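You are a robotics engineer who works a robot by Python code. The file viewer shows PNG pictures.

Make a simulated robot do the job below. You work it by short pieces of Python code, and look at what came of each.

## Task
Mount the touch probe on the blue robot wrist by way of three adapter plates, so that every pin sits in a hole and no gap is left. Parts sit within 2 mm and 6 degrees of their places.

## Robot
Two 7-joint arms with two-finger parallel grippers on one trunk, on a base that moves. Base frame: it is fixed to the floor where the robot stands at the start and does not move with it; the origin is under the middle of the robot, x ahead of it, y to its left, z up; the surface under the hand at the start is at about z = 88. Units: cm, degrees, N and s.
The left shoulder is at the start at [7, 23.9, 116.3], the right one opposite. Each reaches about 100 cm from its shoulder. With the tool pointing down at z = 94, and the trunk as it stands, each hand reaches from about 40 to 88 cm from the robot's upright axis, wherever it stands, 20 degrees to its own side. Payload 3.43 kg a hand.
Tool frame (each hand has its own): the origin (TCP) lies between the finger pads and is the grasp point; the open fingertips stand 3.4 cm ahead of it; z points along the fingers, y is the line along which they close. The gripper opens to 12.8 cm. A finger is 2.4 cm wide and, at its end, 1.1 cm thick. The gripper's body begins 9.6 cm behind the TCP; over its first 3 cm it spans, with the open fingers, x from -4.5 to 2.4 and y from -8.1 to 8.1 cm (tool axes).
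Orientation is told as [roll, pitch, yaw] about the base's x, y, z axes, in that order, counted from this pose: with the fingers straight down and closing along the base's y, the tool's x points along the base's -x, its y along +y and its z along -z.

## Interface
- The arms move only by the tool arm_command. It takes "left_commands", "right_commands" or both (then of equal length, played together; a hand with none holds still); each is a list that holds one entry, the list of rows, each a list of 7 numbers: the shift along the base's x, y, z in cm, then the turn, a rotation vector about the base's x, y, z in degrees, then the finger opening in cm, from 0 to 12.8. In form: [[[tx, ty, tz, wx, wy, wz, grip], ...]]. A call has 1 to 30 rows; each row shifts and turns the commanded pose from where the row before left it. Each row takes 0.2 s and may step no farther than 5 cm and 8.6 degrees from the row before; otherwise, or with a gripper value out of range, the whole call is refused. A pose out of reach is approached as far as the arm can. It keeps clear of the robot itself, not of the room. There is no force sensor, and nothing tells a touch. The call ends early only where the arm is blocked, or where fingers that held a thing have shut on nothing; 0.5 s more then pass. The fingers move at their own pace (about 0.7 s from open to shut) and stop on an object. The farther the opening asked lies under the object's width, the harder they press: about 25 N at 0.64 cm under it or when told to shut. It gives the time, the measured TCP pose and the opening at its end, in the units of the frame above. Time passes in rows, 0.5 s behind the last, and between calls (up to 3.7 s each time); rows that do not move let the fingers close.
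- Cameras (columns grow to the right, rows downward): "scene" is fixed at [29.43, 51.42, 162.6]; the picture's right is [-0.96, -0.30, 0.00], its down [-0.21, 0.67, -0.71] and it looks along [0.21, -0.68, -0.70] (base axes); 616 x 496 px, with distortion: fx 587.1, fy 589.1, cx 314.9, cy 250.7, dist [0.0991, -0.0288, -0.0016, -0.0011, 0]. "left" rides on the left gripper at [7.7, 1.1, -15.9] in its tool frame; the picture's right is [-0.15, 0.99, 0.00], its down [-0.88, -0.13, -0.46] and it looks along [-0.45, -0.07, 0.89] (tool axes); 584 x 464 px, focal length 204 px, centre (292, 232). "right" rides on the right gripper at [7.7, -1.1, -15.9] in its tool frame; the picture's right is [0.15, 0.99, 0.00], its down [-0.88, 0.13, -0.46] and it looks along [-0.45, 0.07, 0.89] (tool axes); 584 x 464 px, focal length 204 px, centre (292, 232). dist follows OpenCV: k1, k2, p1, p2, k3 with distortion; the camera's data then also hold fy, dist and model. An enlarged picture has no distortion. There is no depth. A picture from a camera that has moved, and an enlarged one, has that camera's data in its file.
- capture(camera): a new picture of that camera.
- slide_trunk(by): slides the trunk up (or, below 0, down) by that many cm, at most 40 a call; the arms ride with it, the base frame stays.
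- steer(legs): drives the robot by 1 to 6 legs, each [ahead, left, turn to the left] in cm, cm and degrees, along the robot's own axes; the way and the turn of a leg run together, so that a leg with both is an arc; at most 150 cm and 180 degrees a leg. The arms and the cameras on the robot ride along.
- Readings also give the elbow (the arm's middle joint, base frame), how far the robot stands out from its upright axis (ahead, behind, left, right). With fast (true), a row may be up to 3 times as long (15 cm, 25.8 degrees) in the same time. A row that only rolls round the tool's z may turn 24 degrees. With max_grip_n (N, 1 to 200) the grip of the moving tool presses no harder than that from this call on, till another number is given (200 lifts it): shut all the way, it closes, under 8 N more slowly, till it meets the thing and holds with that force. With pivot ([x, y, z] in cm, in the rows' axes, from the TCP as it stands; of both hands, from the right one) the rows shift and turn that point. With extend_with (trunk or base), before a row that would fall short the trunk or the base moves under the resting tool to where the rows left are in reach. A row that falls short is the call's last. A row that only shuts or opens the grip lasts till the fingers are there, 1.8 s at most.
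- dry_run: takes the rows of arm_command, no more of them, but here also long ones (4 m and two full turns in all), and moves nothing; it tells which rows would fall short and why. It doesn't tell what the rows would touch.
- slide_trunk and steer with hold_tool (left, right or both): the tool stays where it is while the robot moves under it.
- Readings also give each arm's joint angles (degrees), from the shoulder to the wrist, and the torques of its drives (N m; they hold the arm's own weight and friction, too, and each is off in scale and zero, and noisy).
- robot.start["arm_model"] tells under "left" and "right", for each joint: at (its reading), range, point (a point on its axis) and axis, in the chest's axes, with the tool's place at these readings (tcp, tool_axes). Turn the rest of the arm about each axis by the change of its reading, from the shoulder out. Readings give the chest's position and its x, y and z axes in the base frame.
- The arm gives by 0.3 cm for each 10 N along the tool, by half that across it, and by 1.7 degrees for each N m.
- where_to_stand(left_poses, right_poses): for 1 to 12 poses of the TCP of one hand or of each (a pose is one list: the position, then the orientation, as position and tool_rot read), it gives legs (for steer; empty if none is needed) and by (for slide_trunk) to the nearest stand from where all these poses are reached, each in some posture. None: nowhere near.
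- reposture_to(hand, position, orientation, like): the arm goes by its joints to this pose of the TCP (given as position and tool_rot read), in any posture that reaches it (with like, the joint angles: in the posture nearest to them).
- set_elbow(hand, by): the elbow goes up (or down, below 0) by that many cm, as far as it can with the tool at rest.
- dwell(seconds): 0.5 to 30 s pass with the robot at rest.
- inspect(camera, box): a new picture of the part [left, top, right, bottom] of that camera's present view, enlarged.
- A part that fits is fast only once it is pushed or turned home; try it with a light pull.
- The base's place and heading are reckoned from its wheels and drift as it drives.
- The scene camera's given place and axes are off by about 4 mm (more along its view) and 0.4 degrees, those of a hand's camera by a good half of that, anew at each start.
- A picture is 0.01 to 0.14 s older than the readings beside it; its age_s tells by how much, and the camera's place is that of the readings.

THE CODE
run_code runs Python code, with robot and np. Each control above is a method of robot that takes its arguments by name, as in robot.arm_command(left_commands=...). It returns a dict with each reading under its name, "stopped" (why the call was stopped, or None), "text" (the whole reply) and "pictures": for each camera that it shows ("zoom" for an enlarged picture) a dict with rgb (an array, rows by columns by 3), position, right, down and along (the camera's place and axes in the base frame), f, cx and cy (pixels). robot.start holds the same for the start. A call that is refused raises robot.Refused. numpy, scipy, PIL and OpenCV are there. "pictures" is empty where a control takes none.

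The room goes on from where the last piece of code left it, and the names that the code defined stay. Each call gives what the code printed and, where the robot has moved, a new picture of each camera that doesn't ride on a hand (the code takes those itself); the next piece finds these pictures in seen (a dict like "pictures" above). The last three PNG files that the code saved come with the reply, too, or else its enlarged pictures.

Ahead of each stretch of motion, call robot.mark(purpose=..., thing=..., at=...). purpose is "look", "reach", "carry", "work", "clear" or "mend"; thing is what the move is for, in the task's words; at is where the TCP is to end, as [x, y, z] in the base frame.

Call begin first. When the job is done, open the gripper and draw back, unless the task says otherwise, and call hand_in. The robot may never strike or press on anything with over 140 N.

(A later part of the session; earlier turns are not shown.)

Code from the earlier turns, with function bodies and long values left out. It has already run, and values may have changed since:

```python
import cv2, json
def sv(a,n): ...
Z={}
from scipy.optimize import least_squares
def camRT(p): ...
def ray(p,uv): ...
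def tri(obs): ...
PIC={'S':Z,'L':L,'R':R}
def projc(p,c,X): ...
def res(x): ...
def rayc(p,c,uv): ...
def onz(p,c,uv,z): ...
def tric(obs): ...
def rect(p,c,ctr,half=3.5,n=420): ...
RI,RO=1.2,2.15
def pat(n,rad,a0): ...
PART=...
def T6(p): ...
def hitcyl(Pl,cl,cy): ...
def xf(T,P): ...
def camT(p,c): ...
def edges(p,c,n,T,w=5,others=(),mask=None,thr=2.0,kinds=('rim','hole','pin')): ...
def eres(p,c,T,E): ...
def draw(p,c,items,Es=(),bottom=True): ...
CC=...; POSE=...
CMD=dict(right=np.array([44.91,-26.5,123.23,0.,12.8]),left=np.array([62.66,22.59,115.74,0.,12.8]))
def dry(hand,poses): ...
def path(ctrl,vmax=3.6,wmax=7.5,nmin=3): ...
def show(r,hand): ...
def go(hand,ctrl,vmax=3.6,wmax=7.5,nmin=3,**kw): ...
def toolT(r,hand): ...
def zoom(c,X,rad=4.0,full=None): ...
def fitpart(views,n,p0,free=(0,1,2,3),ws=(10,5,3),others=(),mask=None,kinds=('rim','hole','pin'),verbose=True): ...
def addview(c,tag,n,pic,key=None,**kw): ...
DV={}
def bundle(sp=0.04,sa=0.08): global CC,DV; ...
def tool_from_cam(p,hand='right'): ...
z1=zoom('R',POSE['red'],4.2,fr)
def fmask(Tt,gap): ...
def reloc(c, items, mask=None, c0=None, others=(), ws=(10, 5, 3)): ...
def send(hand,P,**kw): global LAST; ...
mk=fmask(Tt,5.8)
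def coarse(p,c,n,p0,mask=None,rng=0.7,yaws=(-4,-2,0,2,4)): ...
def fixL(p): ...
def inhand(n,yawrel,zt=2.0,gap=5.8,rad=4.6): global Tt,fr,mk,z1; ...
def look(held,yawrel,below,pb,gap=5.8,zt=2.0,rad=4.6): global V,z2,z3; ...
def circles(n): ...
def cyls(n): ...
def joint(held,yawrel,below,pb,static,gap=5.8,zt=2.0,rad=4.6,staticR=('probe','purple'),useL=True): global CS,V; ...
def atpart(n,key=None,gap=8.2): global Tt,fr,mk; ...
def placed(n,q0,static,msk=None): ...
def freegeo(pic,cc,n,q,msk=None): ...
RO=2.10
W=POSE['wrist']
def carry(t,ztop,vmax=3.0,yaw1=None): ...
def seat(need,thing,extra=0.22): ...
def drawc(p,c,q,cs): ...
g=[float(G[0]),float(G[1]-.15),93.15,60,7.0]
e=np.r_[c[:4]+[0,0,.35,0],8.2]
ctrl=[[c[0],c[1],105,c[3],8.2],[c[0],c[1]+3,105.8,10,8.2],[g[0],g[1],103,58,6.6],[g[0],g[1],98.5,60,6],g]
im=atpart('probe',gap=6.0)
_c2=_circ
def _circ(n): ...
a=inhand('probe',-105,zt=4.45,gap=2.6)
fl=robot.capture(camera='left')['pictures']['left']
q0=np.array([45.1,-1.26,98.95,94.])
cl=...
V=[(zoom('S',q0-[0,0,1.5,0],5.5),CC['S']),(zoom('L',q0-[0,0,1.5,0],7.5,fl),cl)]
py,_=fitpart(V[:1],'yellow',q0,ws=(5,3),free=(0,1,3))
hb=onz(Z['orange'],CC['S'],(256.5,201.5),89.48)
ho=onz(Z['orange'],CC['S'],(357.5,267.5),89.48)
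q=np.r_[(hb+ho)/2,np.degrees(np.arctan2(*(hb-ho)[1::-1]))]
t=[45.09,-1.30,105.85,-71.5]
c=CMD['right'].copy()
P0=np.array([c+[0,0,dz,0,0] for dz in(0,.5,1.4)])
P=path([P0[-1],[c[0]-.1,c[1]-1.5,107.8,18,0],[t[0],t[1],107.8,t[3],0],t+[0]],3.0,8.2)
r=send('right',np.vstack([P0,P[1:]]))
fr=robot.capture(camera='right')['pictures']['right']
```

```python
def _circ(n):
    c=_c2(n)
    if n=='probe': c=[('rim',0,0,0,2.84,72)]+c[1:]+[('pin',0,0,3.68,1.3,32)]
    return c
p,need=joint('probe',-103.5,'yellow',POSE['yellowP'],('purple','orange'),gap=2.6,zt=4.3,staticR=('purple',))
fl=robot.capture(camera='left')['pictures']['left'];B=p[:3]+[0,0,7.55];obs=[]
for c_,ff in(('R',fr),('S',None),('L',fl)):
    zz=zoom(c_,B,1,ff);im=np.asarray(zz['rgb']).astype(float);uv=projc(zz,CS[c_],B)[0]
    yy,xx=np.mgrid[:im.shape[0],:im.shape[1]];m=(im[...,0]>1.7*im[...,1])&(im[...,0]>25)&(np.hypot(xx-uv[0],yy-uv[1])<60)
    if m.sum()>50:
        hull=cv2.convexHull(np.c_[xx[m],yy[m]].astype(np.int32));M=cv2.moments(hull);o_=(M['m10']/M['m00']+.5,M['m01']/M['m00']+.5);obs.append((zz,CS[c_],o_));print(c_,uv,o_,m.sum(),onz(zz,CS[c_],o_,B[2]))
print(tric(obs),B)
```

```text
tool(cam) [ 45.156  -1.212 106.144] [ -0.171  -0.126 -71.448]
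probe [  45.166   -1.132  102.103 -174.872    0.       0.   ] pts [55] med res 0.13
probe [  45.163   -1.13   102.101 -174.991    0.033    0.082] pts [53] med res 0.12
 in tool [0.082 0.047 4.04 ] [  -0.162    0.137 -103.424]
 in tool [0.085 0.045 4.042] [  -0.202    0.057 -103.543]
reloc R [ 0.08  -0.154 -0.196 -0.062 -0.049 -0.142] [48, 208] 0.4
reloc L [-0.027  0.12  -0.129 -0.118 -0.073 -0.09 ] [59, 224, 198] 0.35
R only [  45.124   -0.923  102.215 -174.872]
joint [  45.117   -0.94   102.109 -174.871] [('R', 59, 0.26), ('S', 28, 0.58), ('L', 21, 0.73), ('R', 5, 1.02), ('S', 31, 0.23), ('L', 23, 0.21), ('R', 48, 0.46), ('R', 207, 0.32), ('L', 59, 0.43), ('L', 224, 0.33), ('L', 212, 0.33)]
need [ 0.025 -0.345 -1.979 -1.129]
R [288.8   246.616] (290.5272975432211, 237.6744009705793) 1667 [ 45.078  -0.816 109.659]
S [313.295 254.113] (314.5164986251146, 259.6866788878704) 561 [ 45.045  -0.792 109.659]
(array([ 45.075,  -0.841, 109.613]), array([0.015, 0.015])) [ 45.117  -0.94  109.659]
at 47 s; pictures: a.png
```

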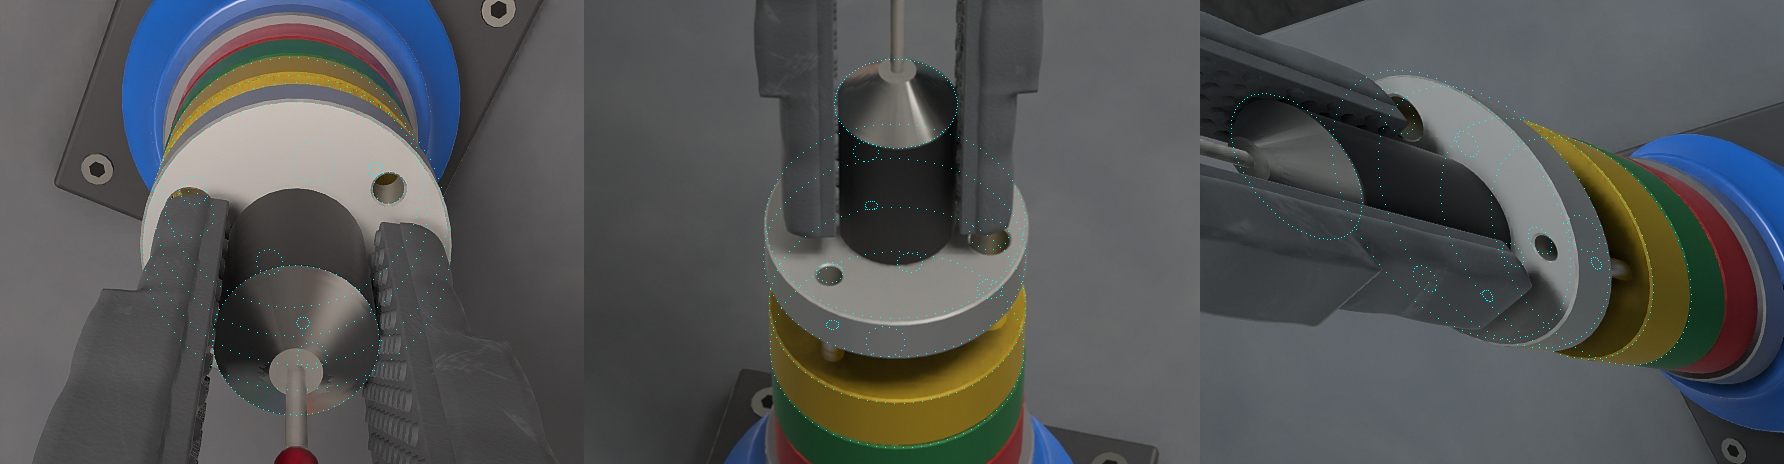

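```python
def holefit(p0):
    out=[];ims=[];obs=[]
    hx,hy,_=PART['probe']['holes'][2];H=xf(T6(p0),[hx,hy,0])[0]
    for c_ in 'RSL':
        pic=V[c_];X=H.copy();PART['h1']=dict(R=9,h=0,holes=[(0,0,False)],pins=[])
        q,Es=fitpart([(pic,CS[c_])],'h1',np.r_[X,0],free=(0,1),kinds=('hole',),ws=(5,4,3),verbose=False)
        E=Es[0];pts=np.array([onz(pic,CS[c_],uv,X[2])[:2] for uv in E[:,3:5]])
        so=least_squares(lambda v:np.linalg.norm(pts-v[:2],axis=1)-v[2],[q[0],q[1],.29],loss='cauchy',f_scale=.02)
        print(c_,q[:3],so.x,len(E));obs.append((pic,CS[c_],projc(pic,CS[c_],np.r_[so.x[:2],X[2]])[0]))
        im=rect(pic,CS[c_],H,half=.7,n=350);cv2.circle(im,(int(175+(so.x[0]-H[0])*250),int(175-(so.x[1]-H[1])*250)),int(so.x[2]*250),(0,255,255),1);ims.append(im)
    for nm,ii in(('RSL',(0,1,2)),('SL',(1,2)),('RS',(0,1)),('RL',(0,2))):
        X,e=tric([obs[i] for i in ii]);print(nm,X,e,'centre',X-H+p0[:3])
    sv(np.hstack(ims),'b.png')
    print('pin',xf(T6(POSE['yellowP']),[*PART['yellow']['pins'][2][:2],1]))
holefit(np.array([45.16,-1.08,101.85,-174.8]))
```

```text
R [ 46.059   0.888 101.85 ] [46.061  0.894  0.295] 24
S [ 46.048   0.85  101.85 ] [46.048  0.85   0.286] 24
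L [ 46.102   0.839 101.85 ] [46.101  0.838  0.285] 24
RSL [ 46.072   0.858 101.843] [0.034 0.025 0.036] centre [ 45.191  -1.049 101.843]
SL [ 46.074   0.77  101.757] [0.003 0.003] centre [ 45.193  -1.136 101.757]
RS [ 46.035   0.914 101.93 ] [0.008 0.008] centre [ 45.154  -0.992 101.93 ]
RL [ 46.084   0.87  101.852] [0.032 0.032] centre [ 45.203  -1.037 101.852]
pin [[46.063  0.602 99.93 ]]
at 47 s; pictures: b.png
```

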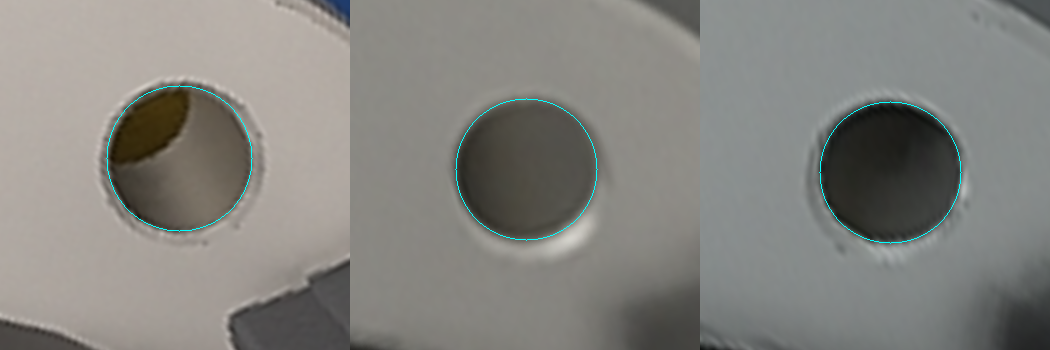

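```python
def _circ(n):
    c=_c2(n)
    if n=='probe': c+=[('pin',0,0,3.68,1.3,32),('pin',0,0,4.8,0.4,16)]
    return c
c=CMD['right'].copy();d=np.array([-.04,-.2,0,-1.3,0])
r=send('right',np.array([c,c+d*.7+[0,0,-.22,0,0],c+d+[0,0,-.42,0,0]]))
p,need=joint('probe',-103.5,'yellow',POSE['yellowP'],('purple','orange'),gap=2.6,zt=4.2,staticR=('purple',))
holefit(p)
```

```text
t 47.5 stopped None cmd [ 45.05  -1.5  105.43 -72.8    0.  ]
 pos [45.07, -1.49, 105.52] rot [-0.3, -0.1, -72.4] gap 2.53 elbow [43.57, -34.48, 135.93]
 q [118.9, 18.8, -101.0, 118.0, -66.1, 77.0, -13.8] tau [21.81, 1.94, 8.63, -2.25, 0.12, -0.03, 0.07] chest [0.55, 0.15, 116.12] base [-0.36, -0.01, 0.1]
 tool(cam) [ 45.06   -1.432 105.68 ] [ -0.233  -0.111 -72.42 ]
probe [  45.094   -1.397  101.529 -175.744    0.       0.   ] pts [73] med res 0.43
probe [  45.123   -1.41   101.551 -174.757   -0.352   -0.508] pts [70] med res 0.25
 in tool [0.031 0.06  4.151] [  -0.162    0.201 -103.324]
 in tool [0.01  0.084 4.129] [   0.239    0.677 -102.337]
reloc R [ 0.153 -0.134 -0.194 -0.179 -0.176  0.028] [42, 207] 0.44
reloc L [-0.029  0.111 -0.141 -0.141 -0.061 -0.086] [59, 224, 210] 0.35
R only [  45.11    -1.227  101.665 -175.744]
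joint [  45.111   -1.356  101.349 -176.533] [('R', 64, 0.39), ('S', 74, 0.26), ('L', 62, 0.3), ('R', 24, 0.45), ('S', 34, 0.33), ('L', 31, 0.12), ('R', 48, 0.5), ('R', 207, 0.38), ('L', 59, 0.46), ('L', 224, 0.35), ('L', 211, 0.25)]
need [ 0.031  0.071 -1.219  0.533]
R [ 46.049   0.525 101.349] [46.053  0.531  0.296] 23
S [ 46.048   0.527 101.349] [46.048  0.527  0.283] 24
L [ 46.083   0.533 101.349] [46.082  0.533  0.287] 24
RSL [ 46.063   0.512 101.319] [0.011 0.011 0.01 ] centre [ 45.125  -1.367 101.319]
SL [ 46.063   0.483 101.291] [0.004 0.004] centre [ 45.125  -1.396 101.291]
RS [ 46.049   0.533 101.357] [0.003 0.003] centre [ 45.11   -1.346 101.357]
RL [ 46.067   0.515 101.315] [0.009 0.009] centre [ 45.129  -1.364 101.315]
pin [[46.063  0.602 99.93 ]]
at 47 s; pictures: scene, a.png, b.png
```

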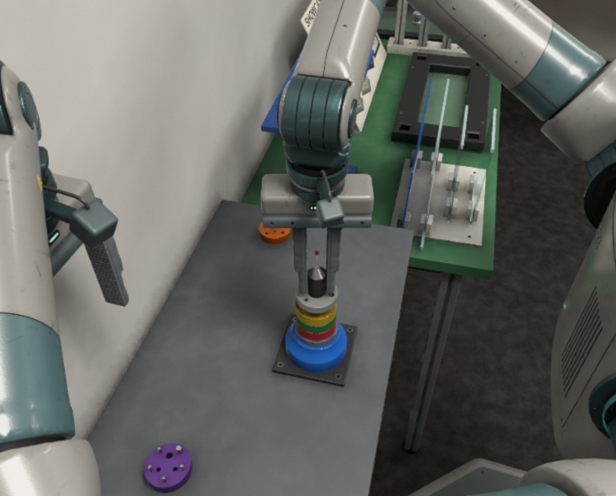

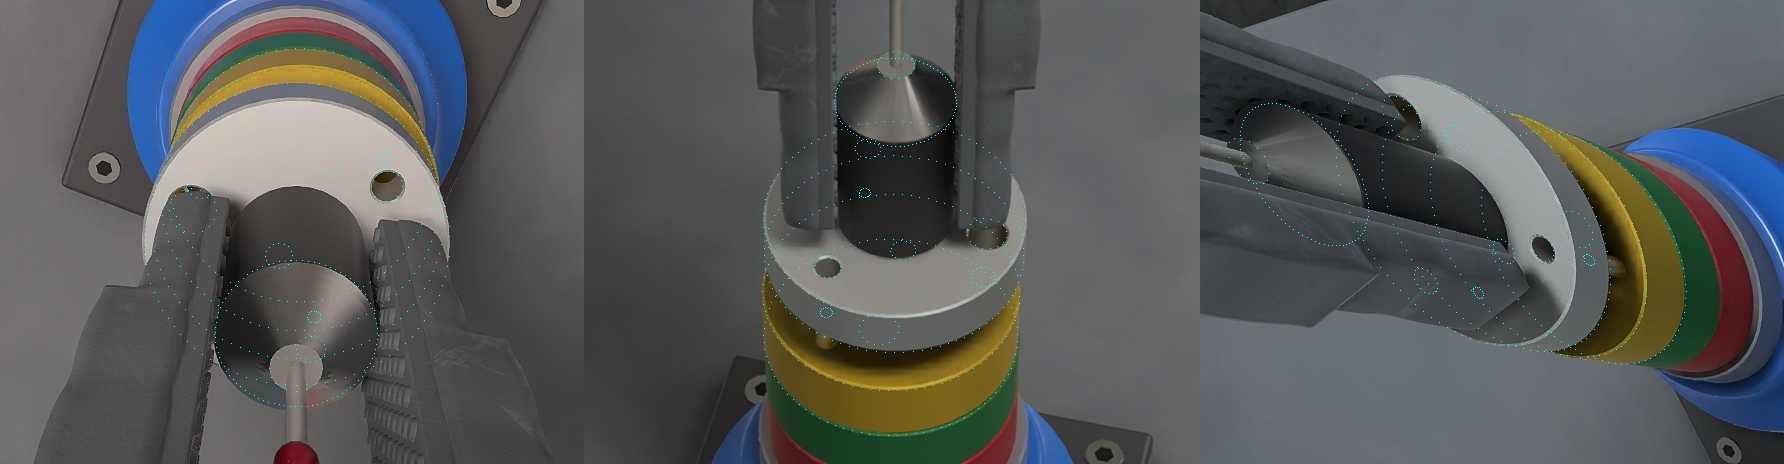

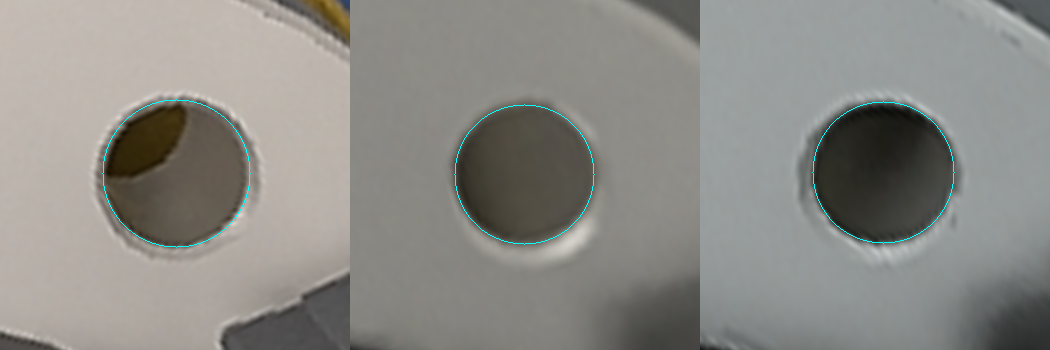

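```python
r=seat([0.0,.07,-1.2,.3],'touch probe',0.25)
p,need=joint('probe',-103.5,'yellow',POSE['yellowP'],('purple','orange'),gap=2.6,zt=4.2,staticR=('purple',))
```

```text
t 48.8 stopped None cmd [ 45.05  -1.43 103.98 -72.5    0.  ]
 pos [45.09, -1.45, 104.42] rot [0.1, 0.1, -72.3] gap 2.53 elbow [44.03, -34.93, 134.99]
 q [117.8, 18.8, -101.7, 118.6, -67.7, 76.0, -13.2] tau [18.62, 0.47, 6.16, -1.77, 0.5, 0.52, 0.07] chest [0.51, 0.16, 116.13] base [-0.36, -0.01, 0.1]
 tool(cam) [ 45.303  -1.435 104.605] [ -0.078   0.028 -72.47 ]
probe [  45.346   -1.387  100.471 -175.616    0.       0.   ] pts [69] med res 0.41
probe [  45.381   -1.403  100.473 -174.497   -0.255   -0.743] pts [73] med res 0.31
 in tool [0.031 0.061 4.133] [   0.009    0.082 -103.146]
 in tool [0.005 0.09  4.132] [   0.336    0.797 -102.024]
reloc R [-0.    -0.24  -0.144 -0.097 -0.134 -0.007] [45, 207] 0.43
reloc L [-0.03   0.117 -0.143 -0.135 -0.067 -0.087] [59, 224, 214] 0.35
R only [  45.193   -1.188  100.504 -175.616]
joint [  45.179   -1.238  100.286 -176.17 ] [('R', 68, 0.47), ('S', 68, 0.31), ('L', 57, 0.39), ('S', 12, 0.51), ('R', 46, 0.5), ('R', 206, 0.35), ('L', 59, 0.45), ('L', 224, 0.36), ('L', 216, 0.32)]
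need [-0.037 -0.047 -0.156  0.17 ]
at 49 s; pictures: scene, a.png
```

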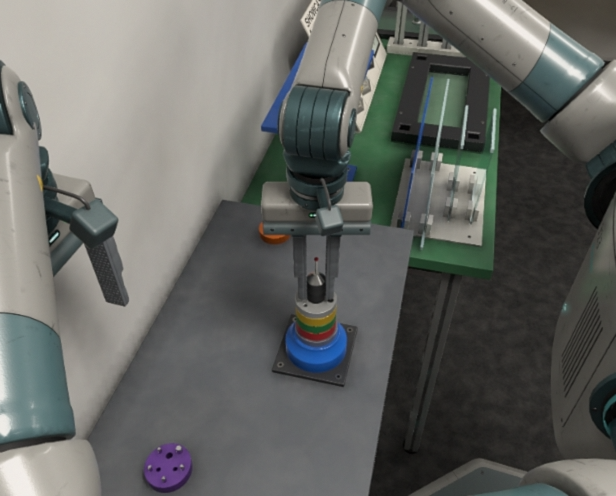

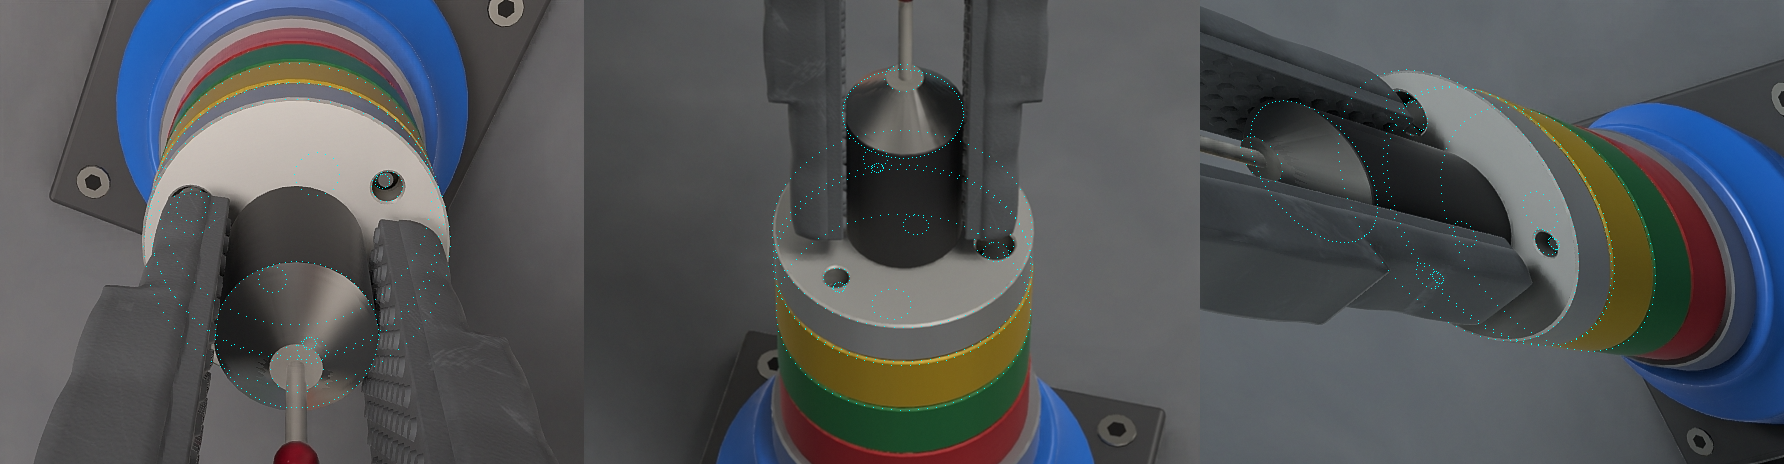

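```python
c=CMD['right'].copy()
end=[44.0,-15.0,117.0,-72.5,8.0]
robot.mark(purpose='clear',thing='touch probe',at=end[:3])
r=send('right',np.array([c,np.r_[c[:4]+[0,0,.3,0],8.0]]))
r=go('right',[[c[0],c[1],116,-72.5,8],end],vmax=3.2)
fr=robot.capture(camera='right')['pictures']['right'];Tt=tool_from_cam(fr);mk=fmask(Tt,8)
pf,im2=placed('probe',np.array([45.16,-1.28,100.18,-176.]),('purple','orange'),mk)
zs=zoom('S',[45.1,0.5,98.5],4.2);zl=zoom('L',[45.6,0,98],6);zr=zoom('R',[45.1,-1.3,99],5.5,fr)
sv(im2,'a.png');sv(np.hstack([zs['rgb'][:464],zl['rgb'],zr['rgb']]),'b.png')
```

```text
t 49.7 stopped None cmd [ 45.05  -1.43 104.28 -72.5    8.  ]
 pos [45.03, -1.66, 104.4] rot [-0.3, 0.1, -72.4] gap 7.99 elbow [44.4, -34.65, 134.99]
 q [117.8, 18.9, -101.6, 118.7, -67.5, 76.1, -13.2] tau [20.54, 1.25, 7.62, -3.4, 0.2, 0.06, 0.0] chest [0.53, 0.15, 116.12] base [-0.36, -0.01, 0.1]
t 52.1 stopped None cmd [ 44.  -15.  117.  -72.5   8. ]
 pos [43.92, -15.21, 117.24] rot [-0.3, 0.1, -72.4] gap 7.99 elbow [35.18, -47.39, 137.88]
 q [127.8, 38.1, -94.7, 119.5, -55.0, 91.9, -26.9] tau [18.46, -3.68, 7.6, -4.41, 0.34, 0.15, 0.01] chest [0.51, 0.09, 116.08] base [-0.36, -0.01, 0.1]
 tool(cam) [ 43.831 -15.023 117.297] [ -0.097   0.083 -72.492]
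reloc L [-0.003 -0.007 -0.102 -0.059  0.069 -0.043] [61, 224, 213] 0.35
probe [  45.174   -1.319  100.162 -177.337    0.       0.   ] pts [134, 149] med res 0.21
probe [  45.174   -1.318  100.162 -177.34     0.158    0.013] pts [133, 149] med res 0.21
expected [  45.16   -1.28  100.18 -176.  ]
at 52 s; pictures: scene, a.png, b.png
```

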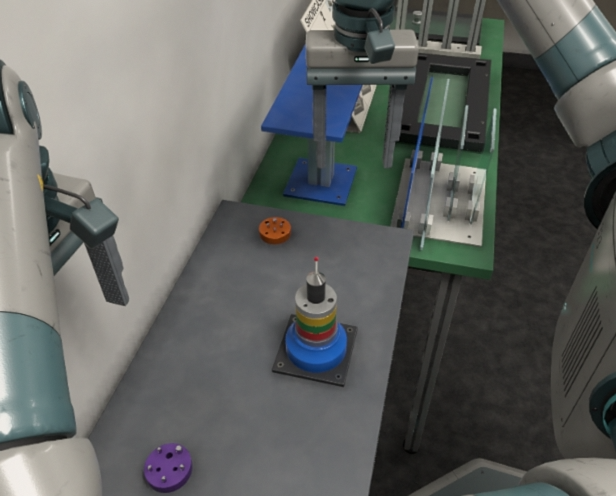

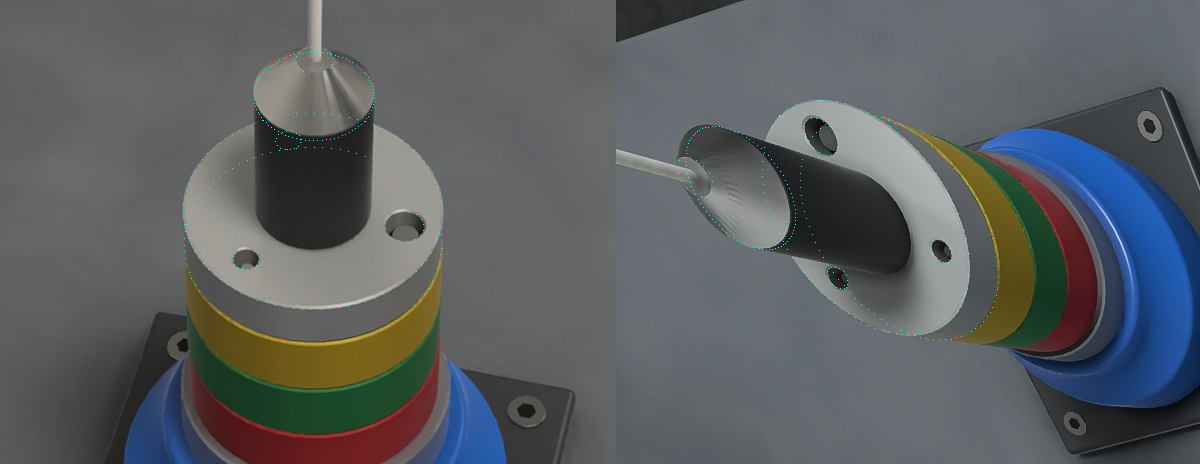

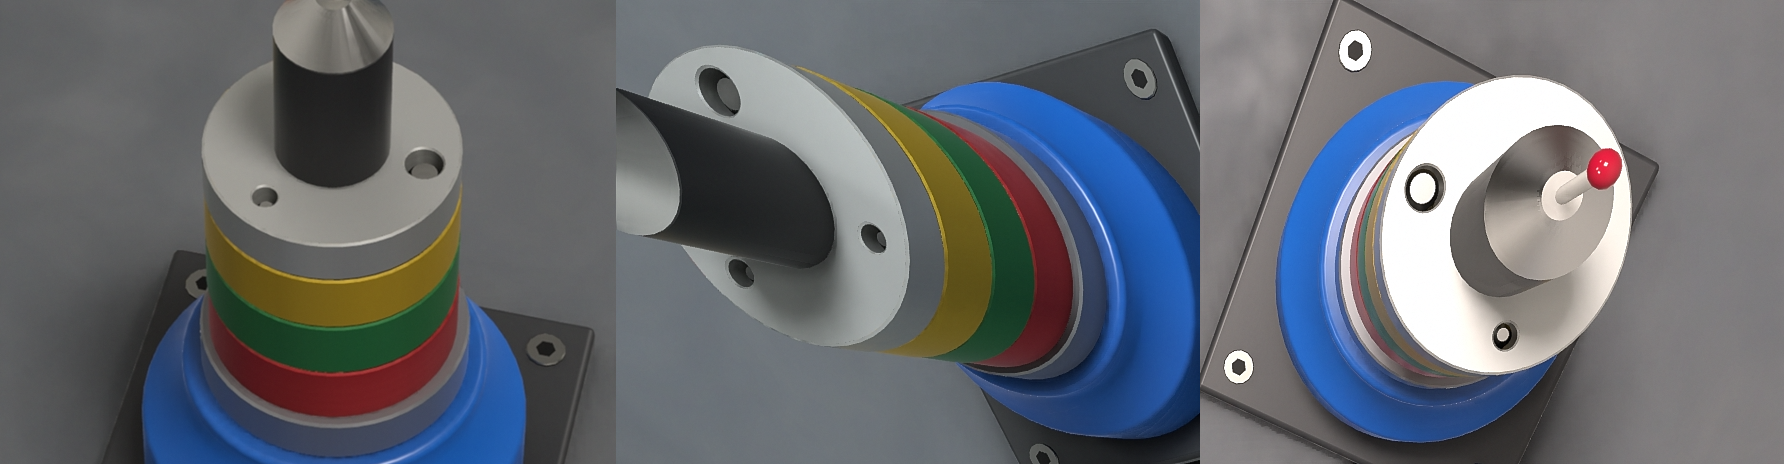

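```python
oth=[('probe',T6(pf)),('yellow',T6(POSE['yellowP']))]
fl=robot.capture(camera='left')['pictures']['left']
cr=reloc('R',[(zoom('R',POSE[k],8 if k=='base' else 4.6,fr),k,POSE[k]) for k in('base','purple','orange')],mk,others=oth,ws=(14,8,4,3))
cl=reloc('L',[(zoom('L',POSE[k],7 if k=='base' else 4.6,fl),k,POSE[k]) for k in('base','purple','orange')],mk,others=oth,ws=(14,8,4,3))
VV=[(zr,cr),(zoom('S',pf,4.5),CC['S']),(zoom('L',pf,7,fl),cl)]
q,_=fitpart(VV,'probe',pf,ws=(6,4,3),kinds=('rim','hole'))
print('offset from wrist',q[:4]-W-[0,0,4.8+1.2,-180],np.linalg.norm(q[:3]-W[:3]-[0,0,6]))
fitpart(VV[:1],'probe',q,ws=(4,3),free=(0,1,3),kinds=('rim','hole'))
for n in('orange','purple'): print(fitpart([(zoom('S',POSE[n],4),CC['S'])],n,POSE[n],free=(0,1,3),verbose=False)[0][:4]-POSE[n])
sv(draw(zr,cr,[('probe',T6(q)),('wrist',T6(W))]),'a.png')
```

```text
reloc R [ 0.203  0.015 -0.169 -0.069 -0.114 -0.118] [72, 13, 7] 0.35
reloc L [-0.003 -0.007 -0.101 -0.058  0.068 -0.043] [61, 224, 213] 0.35
probe [  45.18    -1.295  100.188 -177.308    0.       0.   ] pts [107, 107, 125] med res 0.27
offset from wrist [ 0.138 -0.043  0.094 -1.009] 0.1723766533494157
probe [  45.202   -1.29   100.188 -177.687    0.       0.   ] pts [108] med res 0.34
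[ 0.001 -0.001  0.     0.013]
[-0.003 -0.001  0.     0.013]
at 52 s; pictures: a.png
```

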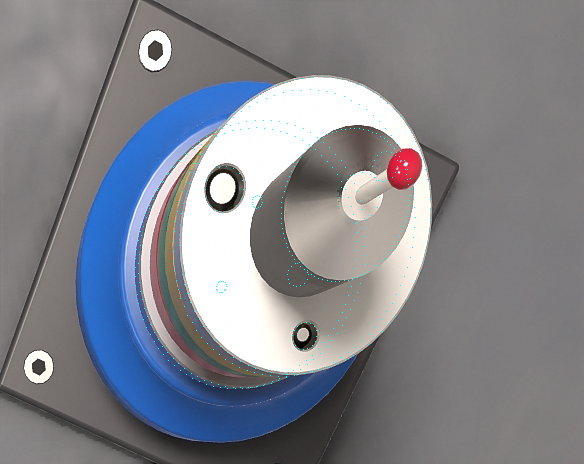

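Request:
hand_in()

```text
Handed in.
```

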